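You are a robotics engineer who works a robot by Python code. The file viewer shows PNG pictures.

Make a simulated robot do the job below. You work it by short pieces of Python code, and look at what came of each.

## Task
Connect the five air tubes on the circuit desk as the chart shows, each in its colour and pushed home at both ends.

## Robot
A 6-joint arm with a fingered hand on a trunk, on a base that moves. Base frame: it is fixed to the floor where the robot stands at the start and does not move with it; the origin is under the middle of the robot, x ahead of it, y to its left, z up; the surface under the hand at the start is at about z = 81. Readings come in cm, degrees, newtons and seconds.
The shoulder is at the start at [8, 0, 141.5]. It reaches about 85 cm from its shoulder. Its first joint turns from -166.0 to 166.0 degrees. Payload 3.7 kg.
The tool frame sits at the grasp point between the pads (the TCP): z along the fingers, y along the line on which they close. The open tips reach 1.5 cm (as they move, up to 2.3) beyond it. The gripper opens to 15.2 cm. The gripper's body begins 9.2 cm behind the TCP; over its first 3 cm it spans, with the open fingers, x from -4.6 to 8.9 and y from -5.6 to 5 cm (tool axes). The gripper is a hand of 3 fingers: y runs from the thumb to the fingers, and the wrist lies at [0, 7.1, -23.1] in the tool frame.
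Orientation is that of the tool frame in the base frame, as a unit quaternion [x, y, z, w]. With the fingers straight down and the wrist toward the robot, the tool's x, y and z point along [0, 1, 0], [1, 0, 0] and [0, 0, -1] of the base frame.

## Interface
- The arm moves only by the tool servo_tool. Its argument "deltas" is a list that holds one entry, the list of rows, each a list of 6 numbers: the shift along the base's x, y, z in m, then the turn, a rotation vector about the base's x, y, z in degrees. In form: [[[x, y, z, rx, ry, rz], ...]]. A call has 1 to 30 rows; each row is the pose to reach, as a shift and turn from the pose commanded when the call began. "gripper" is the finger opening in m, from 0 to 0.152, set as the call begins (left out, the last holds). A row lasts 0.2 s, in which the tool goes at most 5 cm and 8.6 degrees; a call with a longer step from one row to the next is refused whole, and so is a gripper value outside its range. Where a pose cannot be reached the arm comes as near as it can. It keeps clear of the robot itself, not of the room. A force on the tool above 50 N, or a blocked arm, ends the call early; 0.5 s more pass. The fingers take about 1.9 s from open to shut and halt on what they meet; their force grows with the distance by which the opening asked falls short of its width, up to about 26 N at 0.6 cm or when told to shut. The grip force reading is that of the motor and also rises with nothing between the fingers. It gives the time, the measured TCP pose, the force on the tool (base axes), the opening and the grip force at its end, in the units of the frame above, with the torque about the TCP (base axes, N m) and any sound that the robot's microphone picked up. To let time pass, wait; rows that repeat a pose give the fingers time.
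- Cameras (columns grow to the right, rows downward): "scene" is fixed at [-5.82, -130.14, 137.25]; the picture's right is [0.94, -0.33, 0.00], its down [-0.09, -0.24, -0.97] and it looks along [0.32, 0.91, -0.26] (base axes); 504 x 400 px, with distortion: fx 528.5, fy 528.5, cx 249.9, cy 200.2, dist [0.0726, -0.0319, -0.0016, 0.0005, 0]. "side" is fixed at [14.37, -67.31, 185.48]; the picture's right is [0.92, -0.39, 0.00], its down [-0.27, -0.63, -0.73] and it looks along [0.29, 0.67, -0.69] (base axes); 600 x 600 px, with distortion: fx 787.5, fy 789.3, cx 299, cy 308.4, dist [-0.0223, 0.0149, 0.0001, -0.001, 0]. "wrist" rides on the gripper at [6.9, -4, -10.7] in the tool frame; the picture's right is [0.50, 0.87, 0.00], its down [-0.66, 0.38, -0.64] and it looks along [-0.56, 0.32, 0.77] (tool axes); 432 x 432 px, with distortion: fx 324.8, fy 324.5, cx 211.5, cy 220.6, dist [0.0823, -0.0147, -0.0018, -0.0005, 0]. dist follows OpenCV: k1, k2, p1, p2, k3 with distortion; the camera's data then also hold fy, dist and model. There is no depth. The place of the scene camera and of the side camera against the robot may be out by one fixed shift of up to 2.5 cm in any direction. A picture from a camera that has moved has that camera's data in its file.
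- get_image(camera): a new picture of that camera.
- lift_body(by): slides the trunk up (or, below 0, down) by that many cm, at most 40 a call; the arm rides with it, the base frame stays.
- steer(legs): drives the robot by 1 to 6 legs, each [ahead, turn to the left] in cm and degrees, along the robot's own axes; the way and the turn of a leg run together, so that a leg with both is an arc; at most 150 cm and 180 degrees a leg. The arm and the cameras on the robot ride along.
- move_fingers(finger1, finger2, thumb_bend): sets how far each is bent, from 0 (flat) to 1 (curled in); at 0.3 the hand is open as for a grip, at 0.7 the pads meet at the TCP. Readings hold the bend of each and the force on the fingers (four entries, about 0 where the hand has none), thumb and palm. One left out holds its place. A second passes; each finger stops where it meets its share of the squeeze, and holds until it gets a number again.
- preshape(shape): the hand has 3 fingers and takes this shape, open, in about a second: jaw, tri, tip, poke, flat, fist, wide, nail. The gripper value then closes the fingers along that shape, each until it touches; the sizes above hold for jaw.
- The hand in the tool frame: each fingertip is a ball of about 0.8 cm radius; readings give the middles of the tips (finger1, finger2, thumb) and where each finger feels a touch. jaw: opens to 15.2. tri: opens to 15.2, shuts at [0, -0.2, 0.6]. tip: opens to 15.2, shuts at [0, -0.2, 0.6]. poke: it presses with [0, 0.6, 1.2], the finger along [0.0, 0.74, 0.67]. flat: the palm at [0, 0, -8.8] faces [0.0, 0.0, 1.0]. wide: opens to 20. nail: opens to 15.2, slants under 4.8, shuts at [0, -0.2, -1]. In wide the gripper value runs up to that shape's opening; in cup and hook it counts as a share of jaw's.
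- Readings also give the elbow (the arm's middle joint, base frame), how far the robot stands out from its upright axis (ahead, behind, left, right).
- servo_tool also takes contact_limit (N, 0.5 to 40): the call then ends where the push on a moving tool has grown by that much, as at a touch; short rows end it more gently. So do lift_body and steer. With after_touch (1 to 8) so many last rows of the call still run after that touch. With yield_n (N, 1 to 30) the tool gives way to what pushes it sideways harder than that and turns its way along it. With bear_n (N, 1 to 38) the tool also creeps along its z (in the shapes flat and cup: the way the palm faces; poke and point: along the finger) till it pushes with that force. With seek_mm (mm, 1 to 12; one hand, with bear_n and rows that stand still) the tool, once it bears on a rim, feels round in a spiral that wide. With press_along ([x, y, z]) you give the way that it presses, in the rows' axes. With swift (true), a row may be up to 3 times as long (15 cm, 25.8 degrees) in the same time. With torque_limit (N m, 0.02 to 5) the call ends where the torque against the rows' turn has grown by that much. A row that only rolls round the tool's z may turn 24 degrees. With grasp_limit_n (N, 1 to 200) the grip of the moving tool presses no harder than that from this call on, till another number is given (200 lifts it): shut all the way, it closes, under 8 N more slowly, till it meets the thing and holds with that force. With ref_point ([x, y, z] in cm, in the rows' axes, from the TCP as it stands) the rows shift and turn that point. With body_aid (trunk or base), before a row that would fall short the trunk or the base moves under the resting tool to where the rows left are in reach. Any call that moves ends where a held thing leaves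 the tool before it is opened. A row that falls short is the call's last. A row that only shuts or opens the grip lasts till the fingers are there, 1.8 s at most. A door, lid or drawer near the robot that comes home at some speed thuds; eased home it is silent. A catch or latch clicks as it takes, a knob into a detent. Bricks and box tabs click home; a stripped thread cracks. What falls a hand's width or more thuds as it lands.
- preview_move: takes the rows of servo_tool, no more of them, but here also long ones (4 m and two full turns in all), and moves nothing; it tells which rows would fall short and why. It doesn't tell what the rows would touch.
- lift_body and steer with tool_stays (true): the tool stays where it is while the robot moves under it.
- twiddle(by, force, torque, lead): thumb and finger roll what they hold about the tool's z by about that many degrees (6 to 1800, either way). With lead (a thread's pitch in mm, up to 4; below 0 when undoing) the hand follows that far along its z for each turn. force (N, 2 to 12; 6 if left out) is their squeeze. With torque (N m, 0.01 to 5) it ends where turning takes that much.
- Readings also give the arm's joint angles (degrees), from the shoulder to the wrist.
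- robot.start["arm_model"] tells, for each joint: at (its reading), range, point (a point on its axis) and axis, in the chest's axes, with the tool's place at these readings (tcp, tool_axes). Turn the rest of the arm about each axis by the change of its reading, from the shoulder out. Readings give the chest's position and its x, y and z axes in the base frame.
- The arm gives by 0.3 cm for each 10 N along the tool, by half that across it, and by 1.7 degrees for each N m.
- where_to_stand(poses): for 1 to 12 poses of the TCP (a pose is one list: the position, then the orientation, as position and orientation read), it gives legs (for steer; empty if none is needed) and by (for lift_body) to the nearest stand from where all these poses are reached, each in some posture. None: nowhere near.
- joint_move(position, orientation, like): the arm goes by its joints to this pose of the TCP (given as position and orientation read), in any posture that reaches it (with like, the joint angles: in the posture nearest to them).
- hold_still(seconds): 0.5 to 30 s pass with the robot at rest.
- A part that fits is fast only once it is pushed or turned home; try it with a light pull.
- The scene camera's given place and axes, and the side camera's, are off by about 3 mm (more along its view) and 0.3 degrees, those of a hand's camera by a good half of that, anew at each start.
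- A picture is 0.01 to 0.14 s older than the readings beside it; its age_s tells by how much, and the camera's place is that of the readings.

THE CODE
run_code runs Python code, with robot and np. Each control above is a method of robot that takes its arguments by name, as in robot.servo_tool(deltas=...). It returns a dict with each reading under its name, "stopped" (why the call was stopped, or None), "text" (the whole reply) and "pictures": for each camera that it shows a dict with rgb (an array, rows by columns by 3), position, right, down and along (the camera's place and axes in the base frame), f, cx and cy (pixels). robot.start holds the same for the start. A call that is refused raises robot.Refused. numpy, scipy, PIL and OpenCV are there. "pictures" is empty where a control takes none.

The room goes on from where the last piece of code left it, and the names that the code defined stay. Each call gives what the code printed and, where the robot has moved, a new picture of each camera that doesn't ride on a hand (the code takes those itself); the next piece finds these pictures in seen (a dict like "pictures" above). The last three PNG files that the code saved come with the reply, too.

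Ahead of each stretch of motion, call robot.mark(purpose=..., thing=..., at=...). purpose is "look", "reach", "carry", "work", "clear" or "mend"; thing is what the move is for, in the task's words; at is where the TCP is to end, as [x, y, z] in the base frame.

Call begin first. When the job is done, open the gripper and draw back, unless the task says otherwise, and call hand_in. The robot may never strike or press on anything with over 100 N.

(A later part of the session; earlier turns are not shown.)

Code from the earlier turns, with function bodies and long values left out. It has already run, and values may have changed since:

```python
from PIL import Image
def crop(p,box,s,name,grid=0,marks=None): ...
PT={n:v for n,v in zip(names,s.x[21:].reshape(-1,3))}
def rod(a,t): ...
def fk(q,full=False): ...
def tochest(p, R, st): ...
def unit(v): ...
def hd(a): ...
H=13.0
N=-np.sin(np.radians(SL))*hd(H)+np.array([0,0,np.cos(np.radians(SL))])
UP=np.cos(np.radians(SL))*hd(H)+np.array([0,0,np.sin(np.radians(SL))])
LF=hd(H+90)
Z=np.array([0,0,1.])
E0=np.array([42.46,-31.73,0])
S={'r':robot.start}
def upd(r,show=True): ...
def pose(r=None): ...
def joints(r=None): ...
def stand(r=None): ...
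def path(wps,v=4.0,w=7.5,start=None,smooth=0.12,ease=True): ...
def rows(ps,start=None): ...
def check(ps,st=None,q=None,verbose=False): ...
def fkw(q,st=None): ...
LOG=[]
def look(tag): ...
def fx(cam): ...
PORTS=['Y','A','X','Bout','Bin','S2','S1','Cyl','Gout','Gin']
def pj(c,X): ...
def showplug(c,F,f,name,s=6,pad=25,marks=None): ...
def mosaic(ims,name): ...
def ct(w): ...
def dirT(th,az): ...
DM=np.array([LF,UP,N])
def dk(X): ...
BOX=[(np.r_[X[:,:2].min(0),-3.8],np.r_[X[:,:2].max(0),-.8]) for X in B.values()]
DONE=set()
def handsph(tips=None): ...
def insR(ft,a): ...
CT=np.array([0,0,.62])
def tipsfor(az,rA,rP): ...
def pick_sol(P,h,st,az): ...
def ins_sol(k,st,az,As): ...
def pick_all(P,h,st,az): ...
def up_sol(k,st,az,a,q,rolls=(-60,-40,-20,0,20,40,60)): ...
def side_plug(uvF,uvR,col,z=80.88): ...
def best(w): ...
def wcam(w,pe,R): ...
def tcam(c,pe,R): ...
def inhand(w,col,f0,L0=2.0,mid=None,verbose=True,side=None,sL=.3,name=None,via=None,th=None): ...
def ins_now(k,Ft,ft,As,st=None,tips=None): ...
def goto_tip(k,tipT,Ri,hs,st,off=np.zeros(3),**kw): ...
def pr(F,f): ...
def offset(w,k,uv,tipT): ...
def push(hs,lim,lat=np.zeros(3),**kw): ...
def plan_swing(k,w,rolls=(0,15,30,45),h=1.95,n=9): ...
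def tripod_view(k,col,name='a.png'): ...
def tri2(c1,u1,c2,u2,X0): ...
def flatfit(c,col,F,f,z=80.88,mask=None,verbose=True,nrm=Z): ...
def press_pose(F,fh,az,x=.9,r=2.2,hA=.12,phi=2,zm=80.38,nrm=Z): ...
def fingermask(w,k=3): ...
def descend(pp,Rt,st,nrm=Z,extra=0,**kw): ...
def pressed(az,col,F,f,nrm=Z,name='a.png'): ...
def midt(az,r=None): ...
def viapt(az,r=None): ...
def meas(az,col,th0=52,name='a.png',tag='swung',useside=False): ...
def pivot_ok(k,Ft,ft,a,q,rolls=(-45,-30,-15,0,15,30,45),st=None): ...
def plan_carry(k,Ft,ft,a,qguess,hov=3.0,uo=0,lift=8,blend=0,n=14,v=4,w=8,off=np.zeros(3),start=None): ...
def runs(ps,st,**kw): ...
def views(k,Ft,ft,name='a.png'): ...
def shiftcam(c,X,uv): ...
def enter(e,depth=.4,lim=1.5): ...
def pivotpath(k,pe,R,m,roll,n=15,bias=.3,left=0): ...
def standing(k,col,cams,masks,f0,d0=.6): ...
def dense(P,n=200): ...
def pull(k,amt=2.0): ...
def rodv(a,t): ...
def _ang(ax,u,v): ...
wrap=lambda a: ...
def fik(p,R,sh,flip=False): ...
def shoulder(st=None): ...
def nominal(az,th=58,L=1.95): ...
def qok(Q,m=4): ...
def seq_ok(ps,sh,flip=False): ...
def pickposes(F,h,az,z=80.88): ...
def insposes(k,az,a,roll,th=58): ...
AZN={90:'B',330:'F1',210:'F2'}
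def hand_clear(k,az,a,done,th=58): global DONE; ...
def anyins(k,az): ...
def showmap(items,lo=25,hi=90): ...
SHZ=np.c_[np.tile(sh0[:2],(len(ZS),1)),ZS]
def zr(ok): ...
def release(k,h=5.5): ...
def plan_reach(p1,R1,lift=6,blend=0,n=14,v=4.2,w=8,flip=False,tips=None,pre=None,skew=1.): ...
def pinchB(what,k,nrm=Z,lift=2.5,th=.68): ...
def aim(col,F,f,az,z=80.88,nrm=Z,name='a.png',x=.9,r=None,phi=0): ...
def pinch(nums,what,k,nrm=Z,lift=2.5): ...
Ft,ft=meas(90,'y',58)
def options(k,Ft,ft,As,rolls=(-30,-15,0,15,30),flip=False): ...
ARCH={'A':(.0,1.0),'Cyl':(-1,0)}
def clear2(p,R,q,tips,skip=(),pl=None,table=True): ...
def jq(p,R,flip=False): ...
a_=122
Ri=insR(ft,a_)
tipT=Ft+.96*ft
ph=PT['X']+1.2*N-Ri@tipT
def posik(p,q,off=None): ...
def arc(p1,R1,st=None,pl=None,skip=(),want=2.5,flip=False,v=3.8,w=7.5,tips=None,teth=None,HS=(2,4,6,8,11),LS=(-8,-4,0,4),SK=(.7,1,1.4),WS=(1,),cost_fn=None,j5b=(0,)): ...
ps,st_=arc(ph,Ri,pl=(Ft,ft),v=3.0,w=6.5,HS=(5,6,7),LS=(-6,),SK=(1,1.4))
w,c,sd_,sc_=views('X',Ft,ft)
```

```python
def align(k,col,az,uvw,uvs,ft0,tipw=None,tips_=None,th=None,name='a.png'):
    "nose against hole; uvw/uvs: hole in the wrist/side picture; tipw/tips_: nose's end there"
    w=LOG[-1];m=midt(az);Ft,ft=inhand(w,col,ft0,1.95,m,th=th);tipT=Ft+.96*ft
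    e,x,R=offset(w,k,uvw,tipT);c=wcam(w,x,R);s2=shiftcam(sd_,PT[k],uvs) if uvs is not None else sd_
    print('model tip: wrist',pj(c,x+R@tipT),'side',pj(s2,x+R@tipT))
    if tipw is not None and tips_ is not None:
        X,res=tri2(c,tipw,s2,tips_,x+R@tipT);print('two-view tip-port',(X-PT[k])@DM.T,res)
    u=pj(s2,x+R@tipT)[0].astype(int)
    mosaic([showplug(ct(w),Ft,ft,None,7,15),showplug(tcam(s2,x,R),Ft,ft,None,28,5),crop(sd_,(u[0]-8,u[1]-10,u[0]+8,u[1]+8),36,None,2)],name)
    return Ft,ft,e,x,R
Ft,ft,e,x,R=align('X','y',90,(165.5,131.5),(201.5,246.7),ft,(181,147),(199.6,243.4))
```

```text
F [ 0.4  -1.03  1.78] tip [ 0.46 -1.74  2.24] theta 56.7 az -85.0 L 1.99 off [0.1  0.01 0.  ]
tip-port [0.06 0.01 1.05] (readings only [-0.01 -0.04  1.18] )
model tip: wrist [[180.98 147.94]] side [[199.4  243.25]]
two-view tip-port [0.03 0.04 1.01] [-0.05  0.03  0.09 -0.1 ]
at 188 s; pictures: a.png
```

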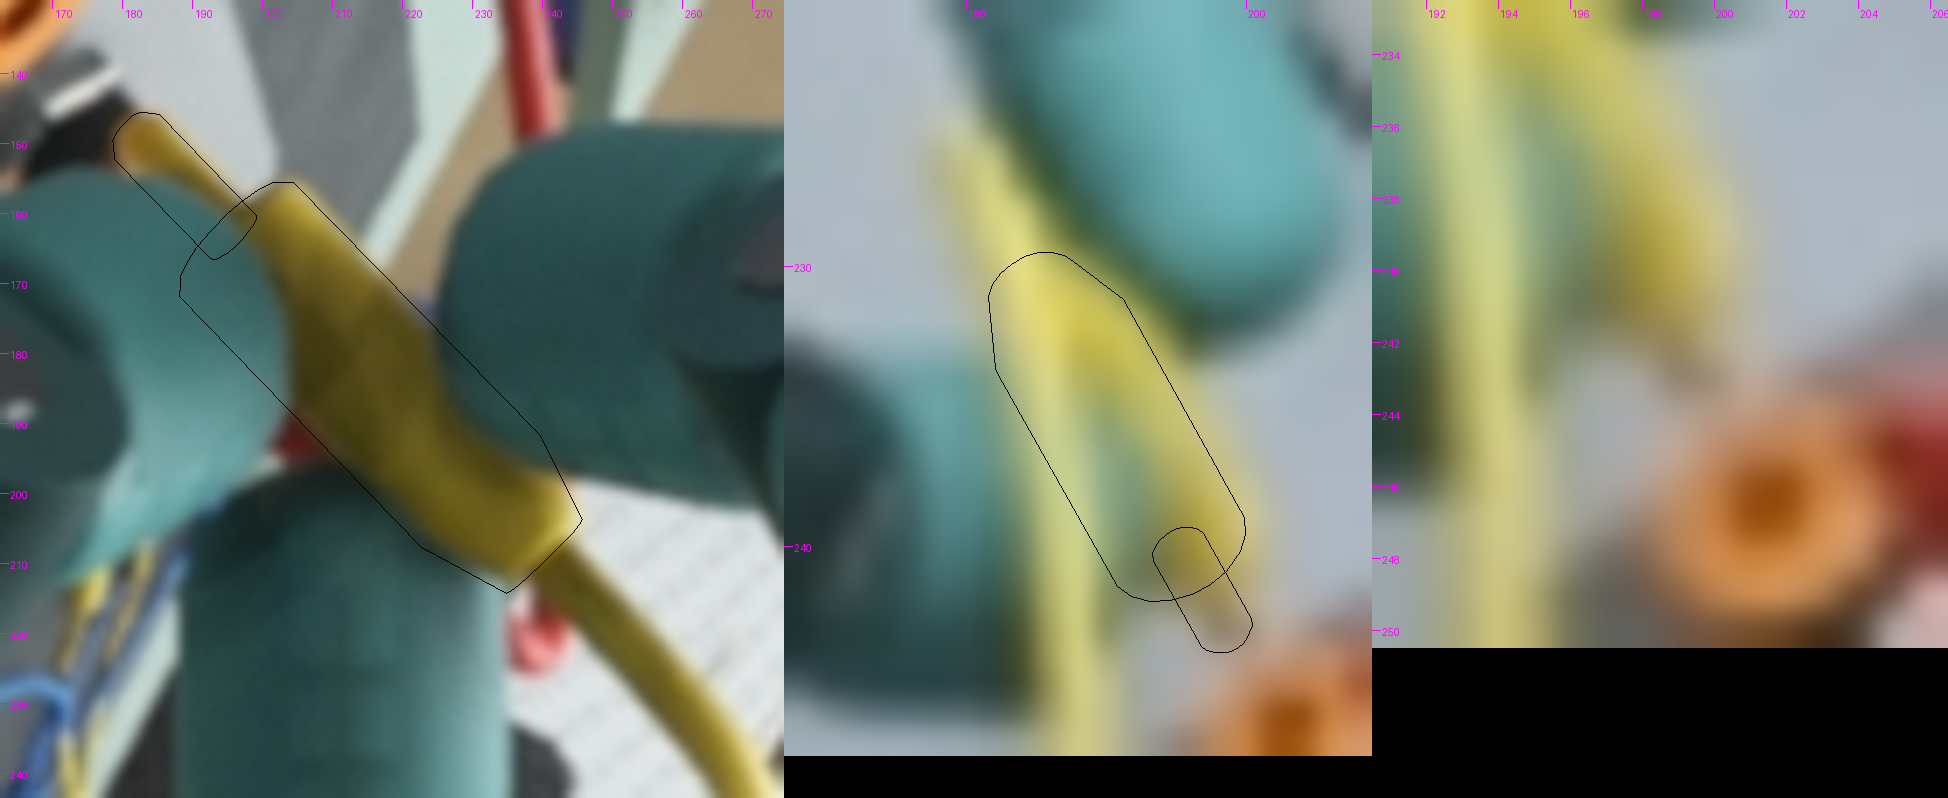

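```python
def enter(e,depth=.8,lim=4):
    hs=([e[2]-.3] if e[2]>.8 else [])+[.3,.1]+list(np.arange(-.1,-depth,-.2))+[-depth,-depth]
    r=upd(robot.servo_tool(deltas=[[[*((np.array([-e[0],-e[1],h-e[2]])@DM)/100).tolist(),0,0,0] for h in hs]],contact_limit=lim));print('force',np.array(r['wrist_force'])@DM.T);return r
r=enter(np.array([.04,.02,1.03]),.8,4)
w,c,sd_,sc_=views('X',Ft,ft)
```

```text
{'stopped': "stopped in row 8: the force on the tool changed by as much as was asked; the commanded pose now lies on the row's line, as far along as the tool got", 'time': 189.8, 'position': [42.75, 50.33, 91.73], 'wrist_force': [-0.8, 0.4, 0.5], 'moment': [0.0, 0.04, 0.0], 'finger_gap': 1.01, 'grasp_force': 5.0, 'bend': [0.65, 0.7, 0.67], 'finger forces': [5.6, 5.2, 0.0, 0.1, 0.7, 0.0], 'fingertips': [[1.34, 0.83, 0.89], [-0.85, 0.46, 0.67], [-0.07, -1.28, 0.58]], 'joint angles': [5.6, 23.2, 0.0, 83.4, -29.9, -102.2, 99.7]}
  > touch: [[0.84, 0.69, 0.76], [-0.14, 0.58, 0.69], [0.27, -0.89, 1.22]]
  > joints allow a turn about the tool's z of: [70.0, -20.0]
  > stopped in row 8: the force on the tool changed by as much as was asked; the commanded pose now lies on the row's line, as far along as the tool got
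force [ 0.57 -0.48  0.71]
tip-port (a,b,h) [-0.   -0.11 -0.15] dir [-0.01 -0.03 -1.  ]
[[181.0, 147.9], [195.8, 163.3], [185.1, 148.6]]
[[201.6, 247.8], [199.9, 244.7], [201.8, 246.9]]
[[214.6, 195.9], [213.8, 193.6], [214.7, 195.4]]
at 190 s; pictures: scene, side, a.png
```

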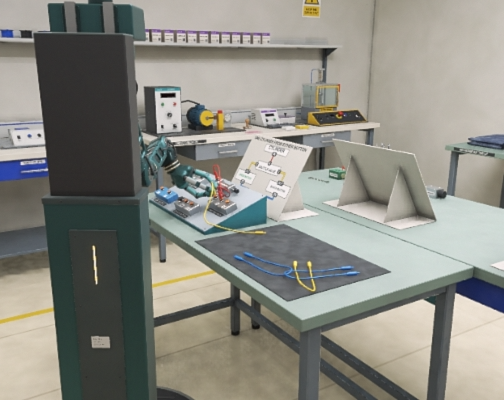

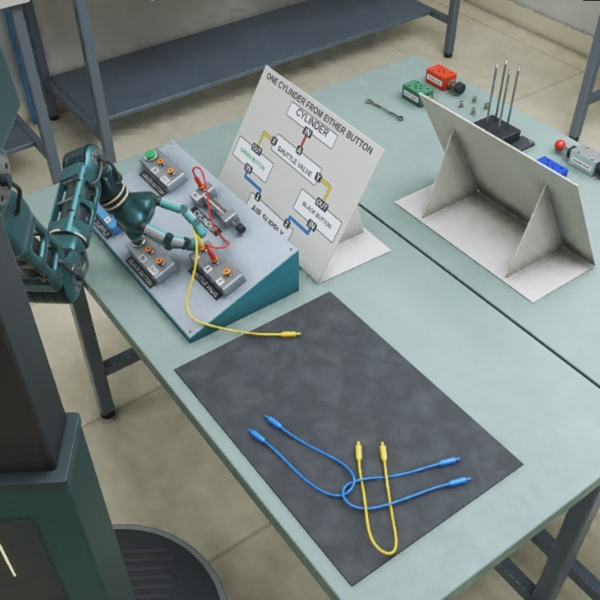

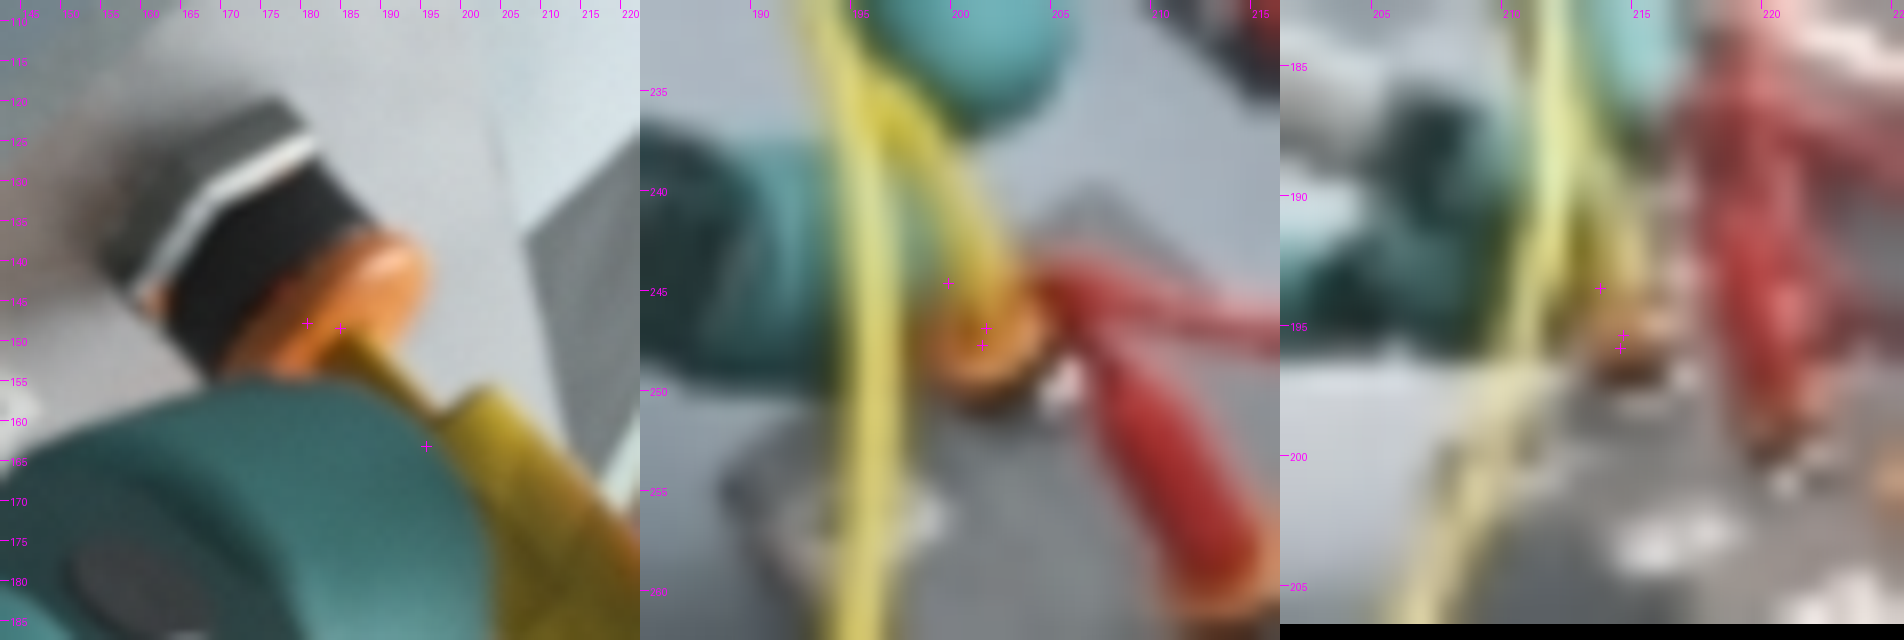

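```python
def pivot(k,az,roll,what,bear=2.6,bias=.25,n=14,left=0):
    w=LOG[-1];m=midt(az);pe,R=best(w);print('pinch-port',(pe+R@m-PT[k])@DM.T)
    ps=pivotpath(k,pe,R,m,roll,n=n,bias=bias,left=left);wv,Q=check(ps);print(sorted(clear2(p,Rr,q,S['r']['fingertips'],[k]) for (p,Rr),q in zip(ps,Q[1:]))[:3])
    assert wv<.1
    robot.mark(purpose='work',thing=what,at=ps[-1][0].tolist())
    r=upd(robot.servo_tool(deltas=[rows(ps,(pe,R))],bear_n=bear,press_along=(-N).tolist()));print('force',np.array(r['wrist_force'])@DM.T)
    w,c,pe,R=tripod_view(k,None);print('port axis in tool',R.T@(PT[k]-pe))
    try: print('pinch',midt(az),(pe+R@midt(az)-PT[k])@DM.T)
    except Exception as e: print('no pinch')
    return w,c,pe,R
w,c,pe,R=pivot('X',90,-24,'yellow tube: push home in shuttle valve X')
```

```text
pinch-port [0.04 0.07 2.77]
rows 14 worst 0.0 maxstep 6.0 min [   6.   18.   83.  -30. -109.   99.] max [  36.   23.  111.   34. -102.  104.] end [  36.   18.  111.   34. -103.  104.]
[(np.float64(1.0558873737087373), 'box3'), (np.float64(1.1112490527233974), 'box3'), (np.float64(1.1977919843256004), 'box3')]
{'stopped': None, 'time': 193.0, 'position': [43.03, 49.82, 92.04], 'wrist_force': [-1.0, -1.4, 3.3], 'moment': [-0.04, -0.06, -0.02], 'finger_gap': 0.81, 'grasp_force': 4.5, 'bend': [0.66, 0.7, 0.67], 'finger forces': [5.0, 4.4, 0.1, 0.1, 0.0, 0.1], 'fingertips': [[1.21, 0.65, 0.84], [-0.71, 0.47, 0.5], [-0.07, -1.28, 0.58]], 'joint angles': [36.1, 17.5, 0.0, 109.7, 34.1, -102.5, 103.6]}
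  > touch: [[0.72, 0.66, 0.86], [-0.22, 0.59, 0.47], -]
  > joints allow a turn about the tool's z of: [70.0, -20.0]
force [-1.14 -0.08  3.54]
centre-port [ 0.23 -0.46  2.33] z [ 0.  0. -1.]
port axis in tool [0.37 0.34 2.95]
pinch [0.25 0.62 0.67] [-0.31 -0.05  2.28]
at 193 s; pictures: scene, side, a.png
```

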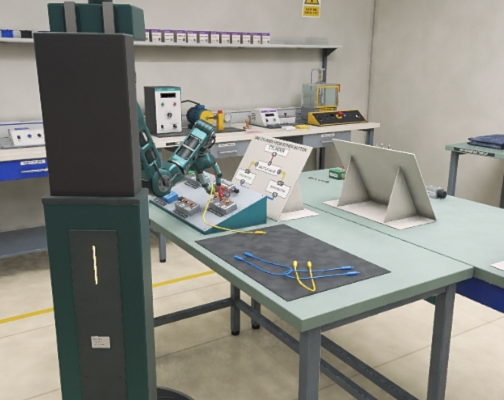

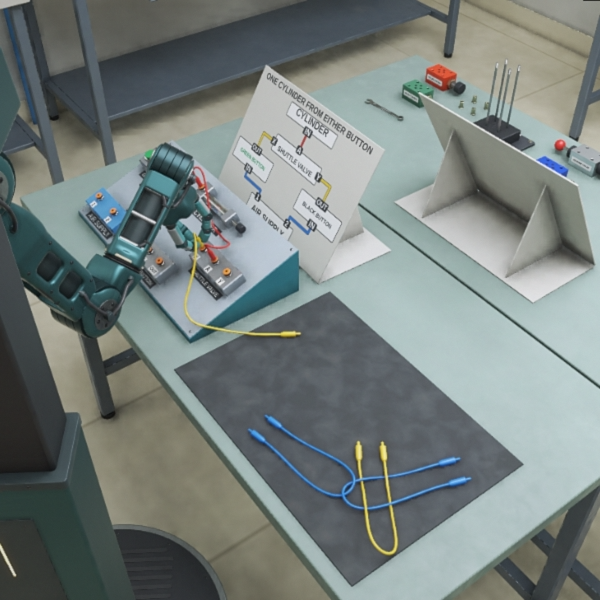

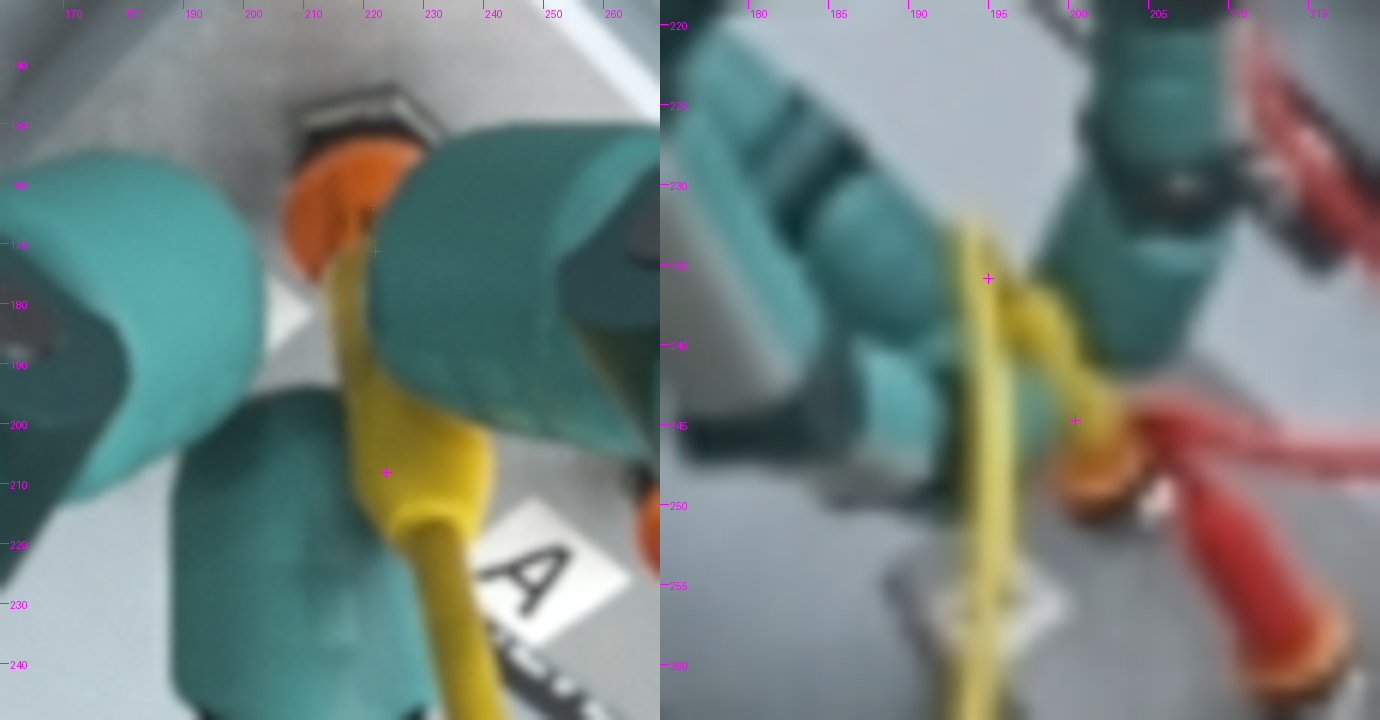

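```python
sh=R@np.array([.25,-.1,0]);sh-=(sh@N)*N
r=upd(robot.servo_tool(deltas=[[[*(sh/100).tolist(),0,0,0]]],grasp_limit_n=200))
r=upd(robot.move_fingers(finger1=.72,finger2=.72));print('force',np.array(r['wrist_force'])@DM.T)
w,c,pe,R=tripod_view('X',None);print('port axis in tool',R.T@(PT['X']-pe))
try: print('pinch',midt(90),(pe+R@midt(90)-PT['X'])@DM.T)
except Exception as e: print('no pinch')
```

```text
{'stopped': None, 'time': 193.5, 'position': [43.17, 50.25, 92.18], 'wrist_force': [-1.5, -1.5, 3.5], 'moment': [-0.07, 0.01, 0.0], 'finger_gap': 0.76, 'grasp_force': 5.4, 'bend': [0.66, 0.7, 0.68], 'finger forces': [4.5, 5.9, 0.0, 0.1, 0.0, 0.0], 'fingertips': [[1.21, 0.65, 0.84], [-0.71, 0.47, 0.5], [0.05, -1.15, 0.58]], 'joint angles': [36.0, 17.9, 0.0, 109.2, 34.0, -102.5, 103.7]}
  > touch: [[0.7, 0.71, 0.79], [-0.33, 0.68, 1.04], -]
  > joints allow a turn about the tool's z of: [70.0, -20.0]
{'stopped': None, 'time': 194.4, 'position': [43.13, 50.2, 92.05], 'wrist_force': [-1.5, -2.4, 3.0], 'moment': [-0.06, 0.01, -0.05], 'finger_gap': 0.66, 'grasp_force': 10.5, 'bend': [0.67, 0.7, 0.68], 'finger forces': [9.3, 11.8, 0.0, 0.0, 0.0, 0.0], 'fingertips': [[1.09, 0.65, 0.77], [-0.71, 0.47, 0.5], [0.05, -1.15, 0.58]], 'joint angles': [36.0, 17.9, 0.0, 109.1, 34.0, -102.5, 103.7]}
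  > mean force: [-1.77, -1.77, 2.49]
  > touch: [[0.7, 0.57, 0.68], [-0.25, 0.66, 1.01], -]
force [-2.   -0.85  3.5 ]
centre-port [ 0.49 -0.35  2.27] z [ 0. -0. -1.]
port axis in tool [0.22 0.57 2.89]
pinch [0.22 0.61 0.84] [-0.05  0.02  2.04]
at 194 s; pictures: scene, side, a.png
```

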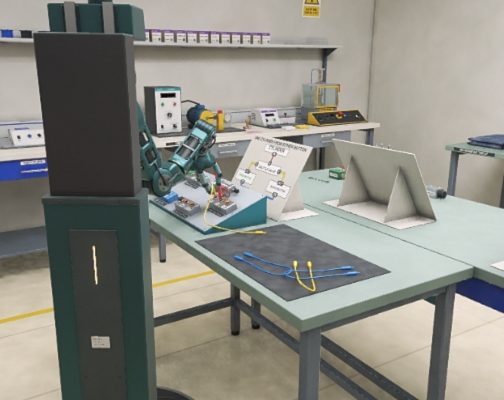

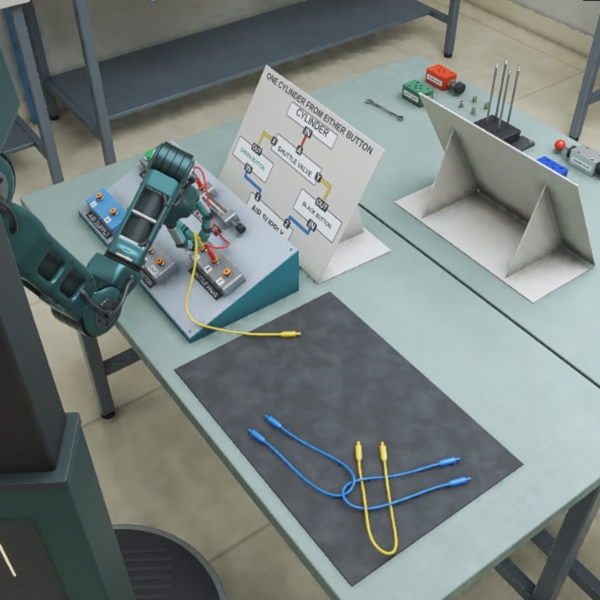

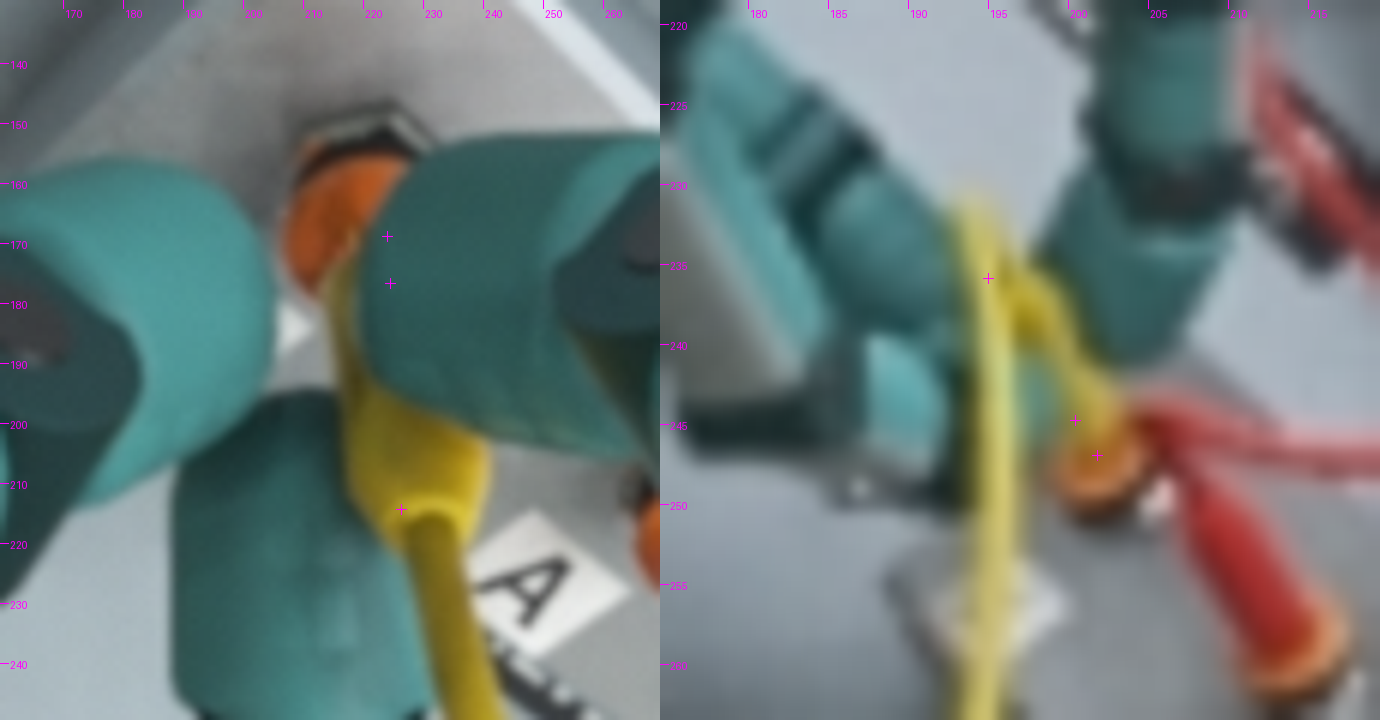

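```python
h0=dk(pe)[0,2]
r=push([-.3,-.6,-.9,-1.2,-1.4,-1.4],20)
print(np.array(r['wrist_force'])@DM.T,'travel',dk(pose()[0])[0,2]-h0)
w,c,pe,R=tripod_view('X',None);print('port axis in tool',R.T@(PT['X']-pe))
```

```text
{'stopped': None, 'time': 196.1, 'position': [43.6, 50.38, 91.2], 'wrist_force': [-5.7, -1.2, 10.6], 'moment': [-0.11, -0.03, -0.03], 'finger_gap': 0.53, 'grasp_force': 11.9, 'bend': [0.68, 0.7, 0.68], 'finger forces': [9.7, 13.0, 0.1, 0.0, 0.1, 0.0], 'fingertips': [[1.06, 0.64, 0.6], [-0.79, 0.49, 0.54], [0.05, -1.15, 0.58]], 'joint angles': [36.2, 17.8, 0.0, 107.2, 33.9, -100.6, 102.2]}
  > touch: [[0.56, 0.6, 0.66], [-0.4, 0.55, 0.84], -]
  > joints allow a turn about the tool's z of: [70.0, -20.0]
[ 0.11 -1.85 11.95] travel -0.9697595877727363
centre-port [ 0.55 -0.17  1.35] z [ 0.  0. -1.]
port axis in tool [0.01 0.58 1.96]
at 196 s; pictures: scene, side, a.png
```

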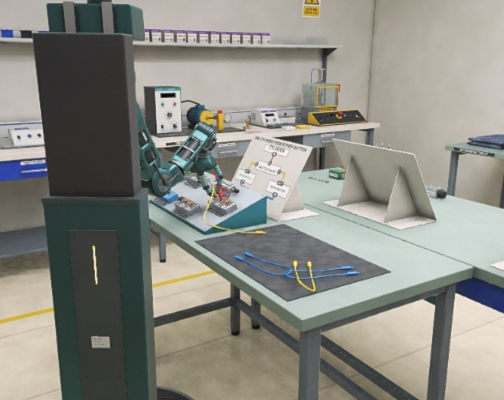

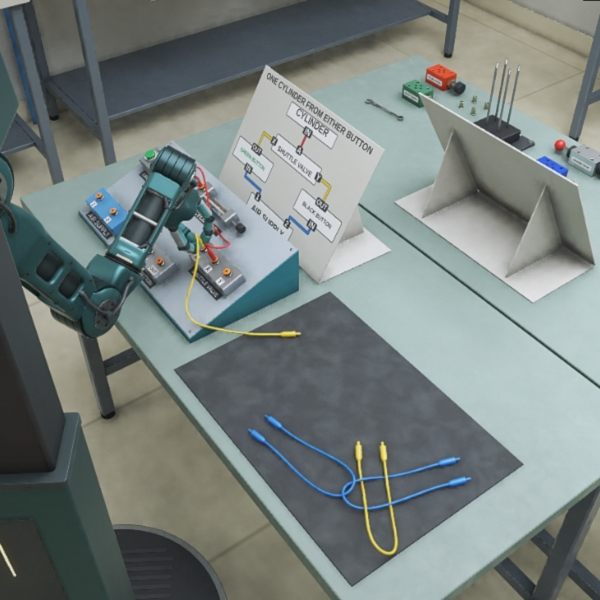

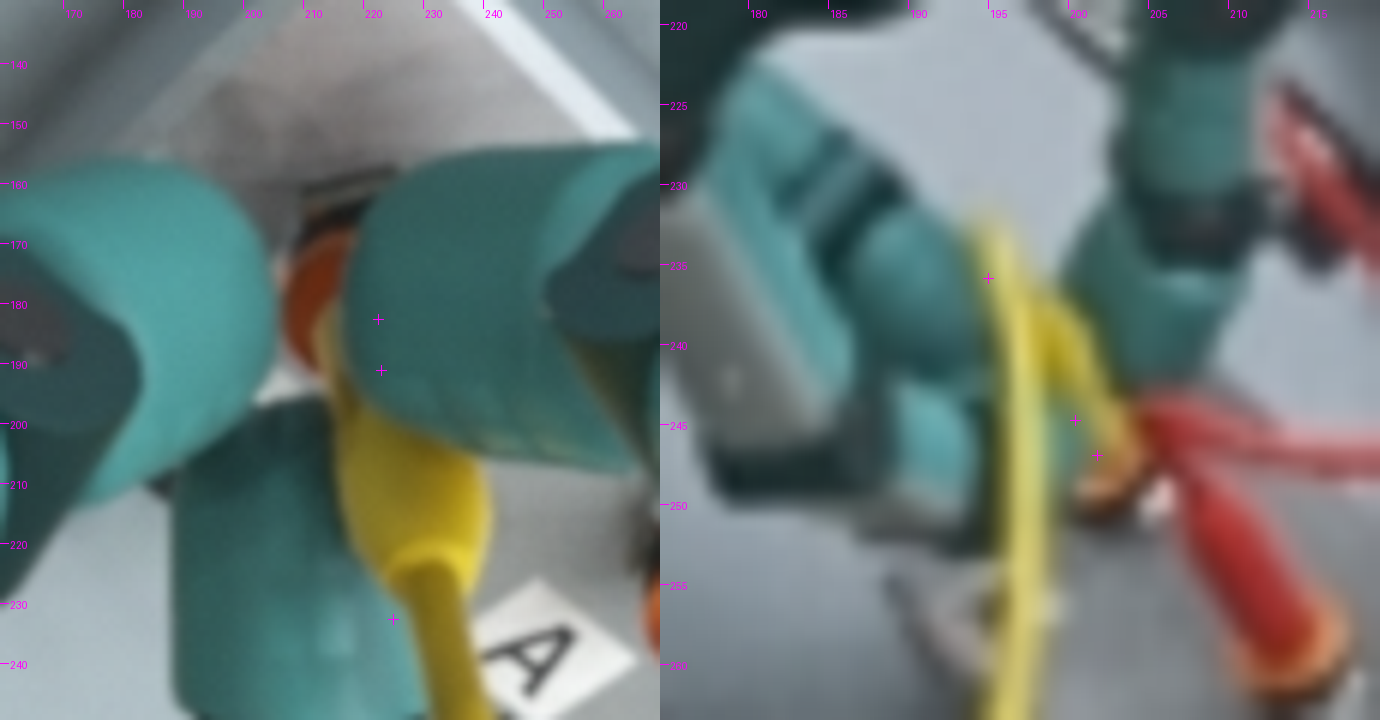

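```python
def recentre(k,pe,R,comp=0.,h=1.95,lean=.1):
    "open, then bring the fingers' middle onto the port's axis; comp: how far the commanded pose lies under the real one"
    ax=R.T@(PT[k]-pe);d=R@np.array([ax[0],ax[1]+lean,0]);d-=(d@N)*N;d=d+N*(h-(pe+R@CT-PT[k])@N)
    L=[.5*comp*N,.8*comp*N,comp*N]+[comp*N+d*t for t in(.35,.8,1,1)]
    r=upd(robot.servo_tool(deltas=[[[*(x/100).tolist(),0,0,0] for x in L]],gripper=0.026))
    w,c,pe,R=tripod_view(k,None);print('port axis in tool',R.T@(PT[k]-pe));return w,c,pe,R
w,c,pe,R=recentre('X',pe,R,comp=.55,h=1.85,lean=0)
```

```text
{'stopped': None, 'time': 197.7, 'position': [43.66, 49.76, 91.74], 'wrist_force': [-0.5, 0.5, -1.3], 'moment': [0.01, 0.0, -0.01], 'finger_gap': 2.64, 'grasp_force': 0.0, 'bend': [0.63, 0.63, 0.63], 'finger forces': [0.0, 0.1, 0.0, 0.1, 0.0, 0.1], 'fingertips': [[1.83, 1.14, 0.53], [-1.89, 1.13, 0.61], [0.1, -2.17, 0.57]], 'joint angles': [36.9, 17.8, 0.0, 108.4, 34.4, -102.1, 102.4]}
  > joints allow a turn about the tool's z of: [70.0, -20.0]
  > heard: snap
centre-port [-0.1  -0.08  1.76] z [ 0. -0. -1.]
port axis in tool [ 0.1  -0.08  2.38]
at 198 s; pictures: scene, side, a.png
```

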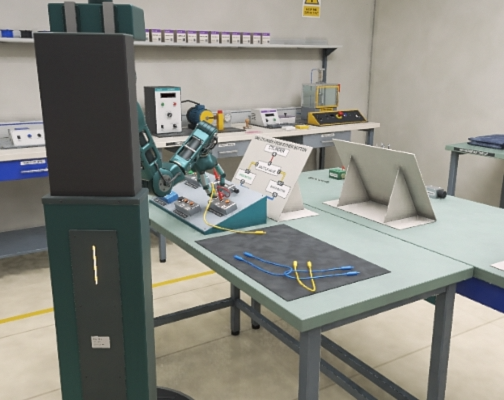

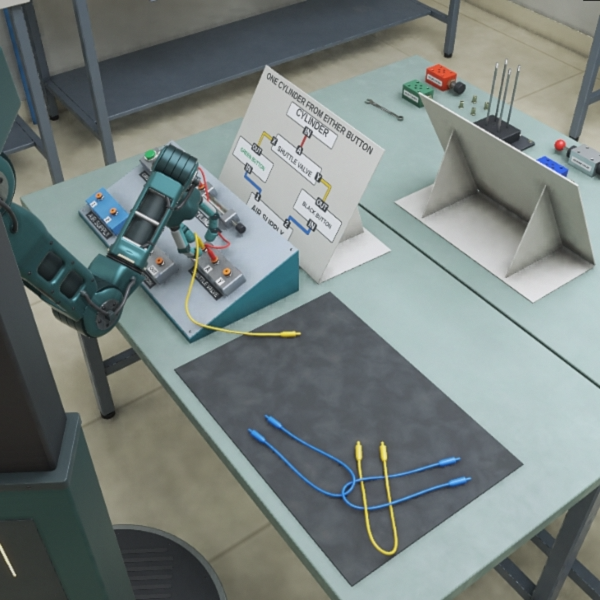

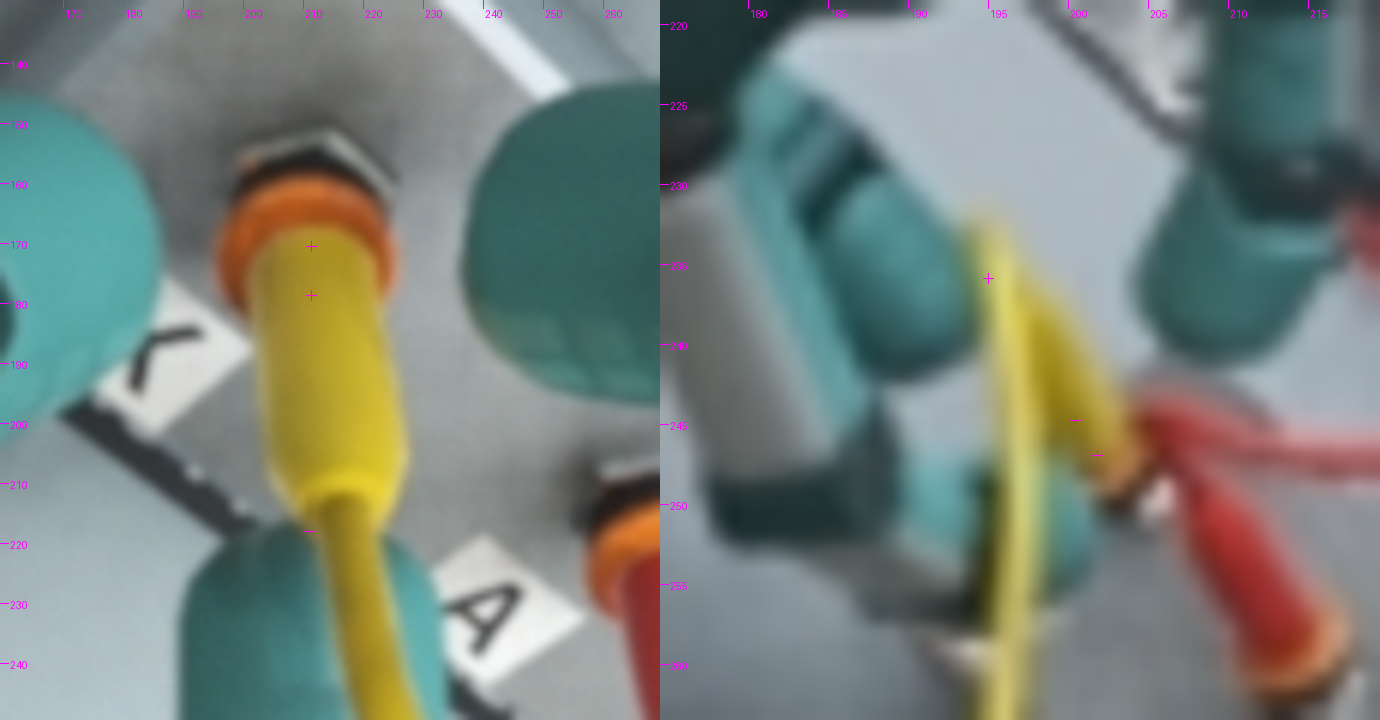

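```python
e,x,R=offset(w,'X',(210.3,172),CT);c=wcam(w,x,R)
Fw,fw=standing('X','y',[c],[fingermask(w)],-N,.2)
im=showplug(c,Fw,fw,None,7,15)
r=upd(robot.servo_tool(deltas=[[[*((-(e[0]*LF+e[1]*UP)*t)/100).tolist(),0,0,0] for t in(.5,1,1,1)]],gripper=0,grasp_limit_n=200))
h0=dk(pose()[0])[0,2]
if min(r['finger forces'][i] for i in(0,1,4))>10:
    r=push([-.4,-.8,-1.1,-1.3,-1.3],24);print(np.array(r['wrist_force'])@DM.T,'travel',dk(pose()[0])[0,2]-h0)
    w=look('pushed X');mosaic([im,crop(w,(170,140,255,235),7,None,10)],'a.png')
```

```text
tip-port [-0.1  -0.    1.72] (readings only [-0.1  -0.08  1.76] )
gap 0.04 tilt 6.9 lean [-0.12  0.01]
{'stopped': None, 'time': 199.7, 'position': [43.82, 49.86, 91.67], 'wrist_force': [-0.3, -2.5, -0.2], 'moment': [-0.02, 0.02, -0.03], 'finger_gap': 0.53, 'grasp_force': 25.9, 'bend': [0.69, 0.69, 0.68], 'finger forces': [24.3, 24.1, 0.0, 0.0, 22.2, 0.1], 'fingertips': [[0.87, 0.5, 0.57], [-0.79, 0.5, 0.59], [0.02, -0.9, 0.49]], 'joint angles': [36.8, 17.9, 0.0, 108.1, 34.2, -101.9, 102.5]}
  > mean force: [-0.04, -1.6, -0.23]
  > touch: [[0.51, 0.27, 0.61], [-0.5, 0.21, 0.62], [0.01, -0.45, 0.52]]
  > joints allow a turn about the tool's z of: [70.0, -20.0]
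{'stopped': None, 'time': 201.2, 'position': [43.9, 49.97, 91.33], 'wrist_force': [-6.2, -4.2, 13.3], 'moment': [-0.08, 0.01, -0.07], 'finger_gap': 0.55, 'grasp_force': 25.6, 'bend': [0.69, 0.7, 0.68], 'finger forces': [27.1, 28.2, 0.1, 0.0, 25.4, 0.0], 'fingertips': [[0.87, 0.5, 0.57], [-0.79, 0.5, 0.59], [0.02, -0.9, 0.49]], 'joint angles': [36.8, 17.9, 0.0, 107.1, 34.1, -100.8, 101.6]}
  > touch: [[0.58, 0.31, 0.54], [-0.4, 0.27, 0.61], [0.07, -0.42, 0.43]]
  > joints allow a turn about the tool's z of: [70.0, -20.0]
[-2.7  -2.02 14.89] travel -0.3546189833072928
at 201 s; pictures: scene, side, a.png
```

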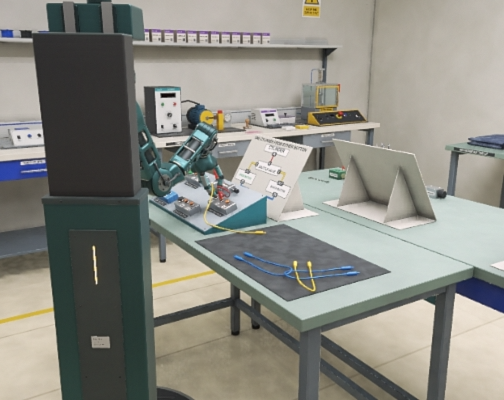

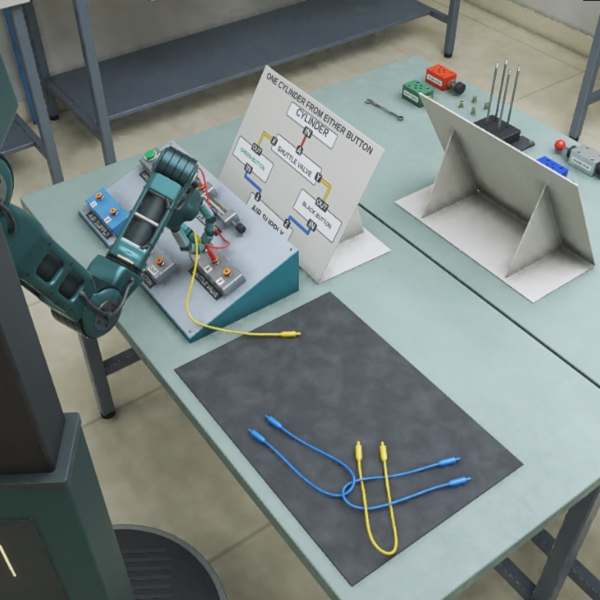

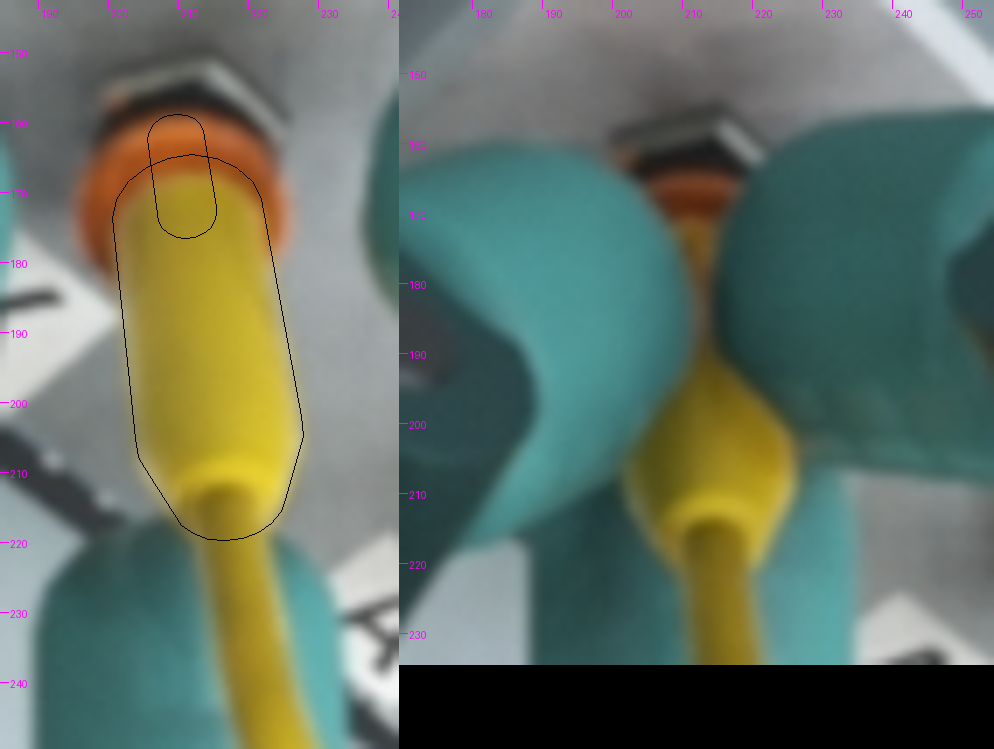

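```python
r=pull('shuttle valve X',1.85)
```

```text
{'stopped': None, 'time': 202.9, 'position': [43.69, 49.83, 91.62], 'wrist_force': [5.5, -0.5, -11.4], 'moment': [0.0, -0.05, 0.05], 'finger_gap': 0.51, 'grasp_force': 25.9, 'bend': [0.69, 0.7, 0.68], 'finger forces': [25.5, 23.3, 0.0, 0.0, 21.9, 0.1], 'fingertips': [[0.87, 0.5, 0.57], [-0.79, 0.5, 0.59], [0.02, -0.9, 0.49]], 'joint angles': [36.6, 17.7, 0.0, 108.7, 34.0, -102.3, 102.9]}
  > mean force: [5.4, -0.01, -10.36]
  > touch: [[0.51, 0.32, 0.61], [-0.4, 0.3, 0.66], [-0.01, -0.29, 0.48]]
  > joints allow a turn about the tool's z of: [70.0, -20.0]
[ -1.72   1.03 -12.51] travel 0.35326553062075083
at 203 s; pictures: scene, side
```

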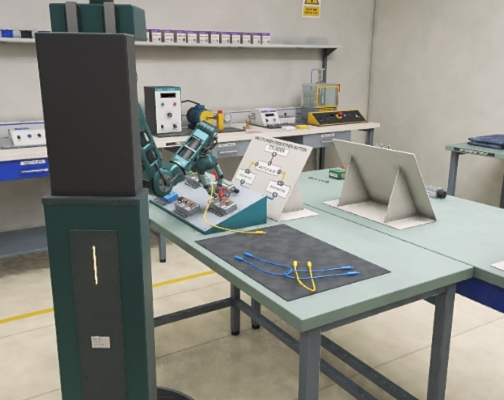

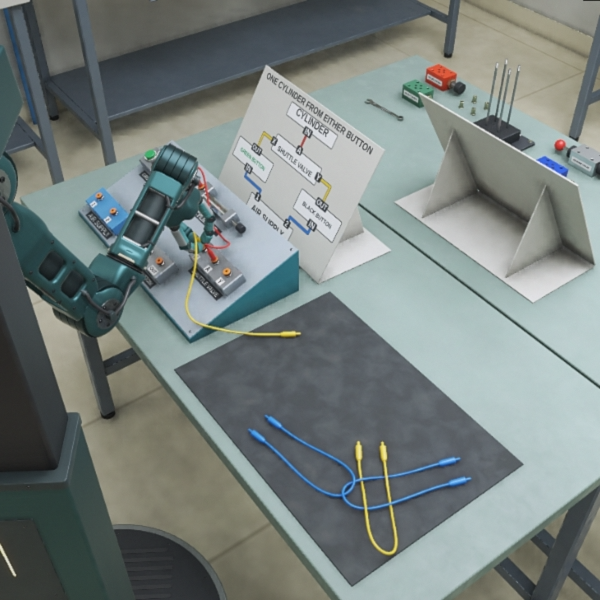

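```python
r=upd(robot.servo_tool(deltas=[[[*(h*N/100).tolist(),0,0,0] for h in(-.5,-1.0,-1.3)]]));print(np.array(r['wrist_force'])@DM.T)
def release(k,h=5.5,g=.0245):
    p0,R0=pose();robot.mark(purpose='clear',thing='plug in '+k,at=(p0+h*N).tolist())
    c=float(np.array(S['r']['wrist_force'])@N)/13.5
    hs=[.6*c,c,c+.1]+list(c+np.array([.12,.4,.75,1])*h)
    return upd(robot.servo_tool(deltas=[[[*(x*N/100).tolist(),0,0,0] for x in hs]],gripper=g,grasp_limit_n=24))
r=release('shuttle valve X',5.5);DONE.add('X');ARCH['X']=(-.5,-.8)
w=look('left X');sd_=fx('side')
Yc,fc=side_plug((294.5,334.5),(282,335),'y');Yc,fc=flatfit(sd_,'y',Yc,fc)
mosaic([crop(w,(130,90,300,260),5,None,10),crop(sd_,(150,200,320,360),5,None,10),showplug(sd_,Yc,fc,None,12,8)],'a.png')
hh=np.degrees(np.arctan2(fc[1],fc[0]))
for az in(90,330,210):
    ok,Qs=seq_ok(pickposes(Yc,hh,az),SHZ);print(AZN[az],zr(ok),Qs[-1][5].round())
```

```text
{'stopped': None, 'time': 204.0, 'position': [43.79, 49.92, 91.48], 'wrist_force': [-2.9, -3.1, 9.3], 'moment': [-0.02, -0.03, 0.0], 'finger_gap': 0.59, 'grasp_force': 25.7, 'bend': [0.69, 0.7, 0.68], 'finger forces': [28.1, 27.2, 0.0, 0.0, 24.9, 0.0], 'fingertips': [[0.87, 0.5, 0.57], [-0.79, 0.5, 0.59], [0.02, -0.9, 0.49]], 'joint angles': [36.8, 17.7, 0.0, 107.7, 34.1, -101.1, 101.8]}
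  > touch: [[0.51, 0.28, 0.57], [-0.38, 0.27, 0.62], [-0.01, -0.45, 0.49]]
  > joints allow a turn about the tool's z of: [70.0, -20.0]
[-2.37 -0.13  9.94]
{'stopped': None, 'time': 205.9, 'position': [41.61, 49.58, 96.88], 'wrist_force': [0.2, -0.1, 0.5], 'moment': [-0.04, 0.02, -0.01], 'finger_gap': 2.38, 'grasp_force': 0.1, 'bend': [0.64, 0.64, 0.64], 'finger forces': [0.0, 0.0, 0.1, 0.0, 0.0, 0.1], 'fingertips': [[1.77, 0.93, 0.53], [-1.81, 1.01, 0.66], [-0.01, -2.03, 0.6]], 'joint angles': [35.4, 20.4, 0.0, 118.2, 35.7, -111.5, 110.7]}
  > joints allow a turn about the tool's z of: [70.0, 0.0]
F [55.12 28.65 80.88] f [ 93.78 -34.71  -0.01] head -20.3 rms 0.67 {}
F [55.13 28.65 80.88] f [ 93.82 -34.61  -0.01] head -20.2 rms 0.66 {}
B 122-146 [ -14.   18.   89.  -24.  -72. -145.]
F1    -    [ -13.   43.   45.  -21. -122.  -31.]
F2 132-144 [  -1.   30.   70.   40. -102.   88.]
at 206 s; pictures: scene, side
```

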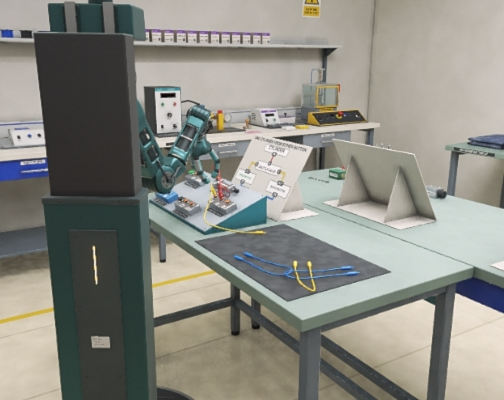

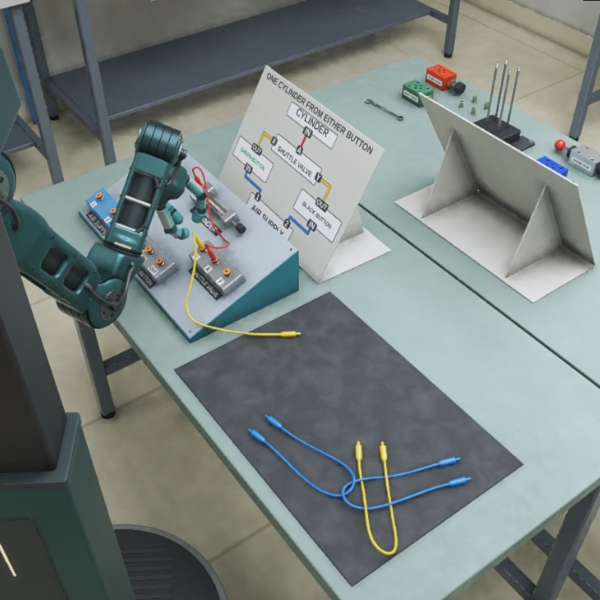

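```python
for az,As in((210,(195,205,210,220)),):
    F0,f0=nominal(az);f0=dirT(58,12);F0=np.array([1.45,-.12,1.72])
    S0=S['r']['fingertips'];S['r']['fingertips']=[[1.26,.73,.64],[-.7,.4,.45],[0,-1.5,.75]];options('Gout',F0,f0,As,(-45,-30,-15,0,15,30));S['r']['fingertips']=S0
pp_,Rt=press_pose(Yc,fc,210,r=2.05,x=.9,phi=0)
ps,st_=arc(pp_+2.4*Z,Rt,st=best(LOG[-1]),HS=(2,4,6,8),LS=(-4,0,4),SK=(.7,1,1.4),v=4,w=7.5)
```

```text
195 out of reach
205 [ -4  35  42 -95 -77 -10] [(1.0, 'box1', 1), (2.8, 'Gin', 0), (2.8, 'bbtn', 25)] [(30, [-57, -75, -92])]
210 [ -3  30  50 -96 -71 -15] [(1.0, 'box1', 1), (2.9, 'Gin', 0), (3.5, 'box2', 25)] [(30, [-56, -73, -98])]
220 [  1  24  62 -96 -57 -23] [(1.0, 'box1', 1), (3.1, 'Gin', 0), (3.7, 'box5', 2)] [(15, [-57, -75, -92]), (30, [-53, -69, -110])]
qa [  35.   20.  118.   36. -111.  111.] qb [  69.   31.   71.   41. -105.   91.] bow 8 -4 1 1 0 len 32 cost 32
[(1.2, 'archX'), (2.1, 'archX'), (2.8, 'archX'), (3.2, 'archA'), (3.3, 'archA'), (3.3, 'archA'), (3.5, 'archA'), (4.0, 'archA'), (4.1, 'archA'), (4.4, 'archA'), (3.9, 'box3'), (3.4, 'box3'), (3.6, 'box3'), (2.5, 'table')]
rows 11 worst 0.01 maxstep 14.0 min [  35.    8.   71.   36. -112.   91.] max [  69.   31.  136.   41. -105.  111.] end [  69.   31.   71.   41. -105.   91.]
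[[8, 0, 8], [2, 0, 10], [-5, 1, 7], [-9, 2, 1], [-13, 2, -5], [-14, 2, -7]]
at 206 s; pictures: none, as the robot has not moved
```

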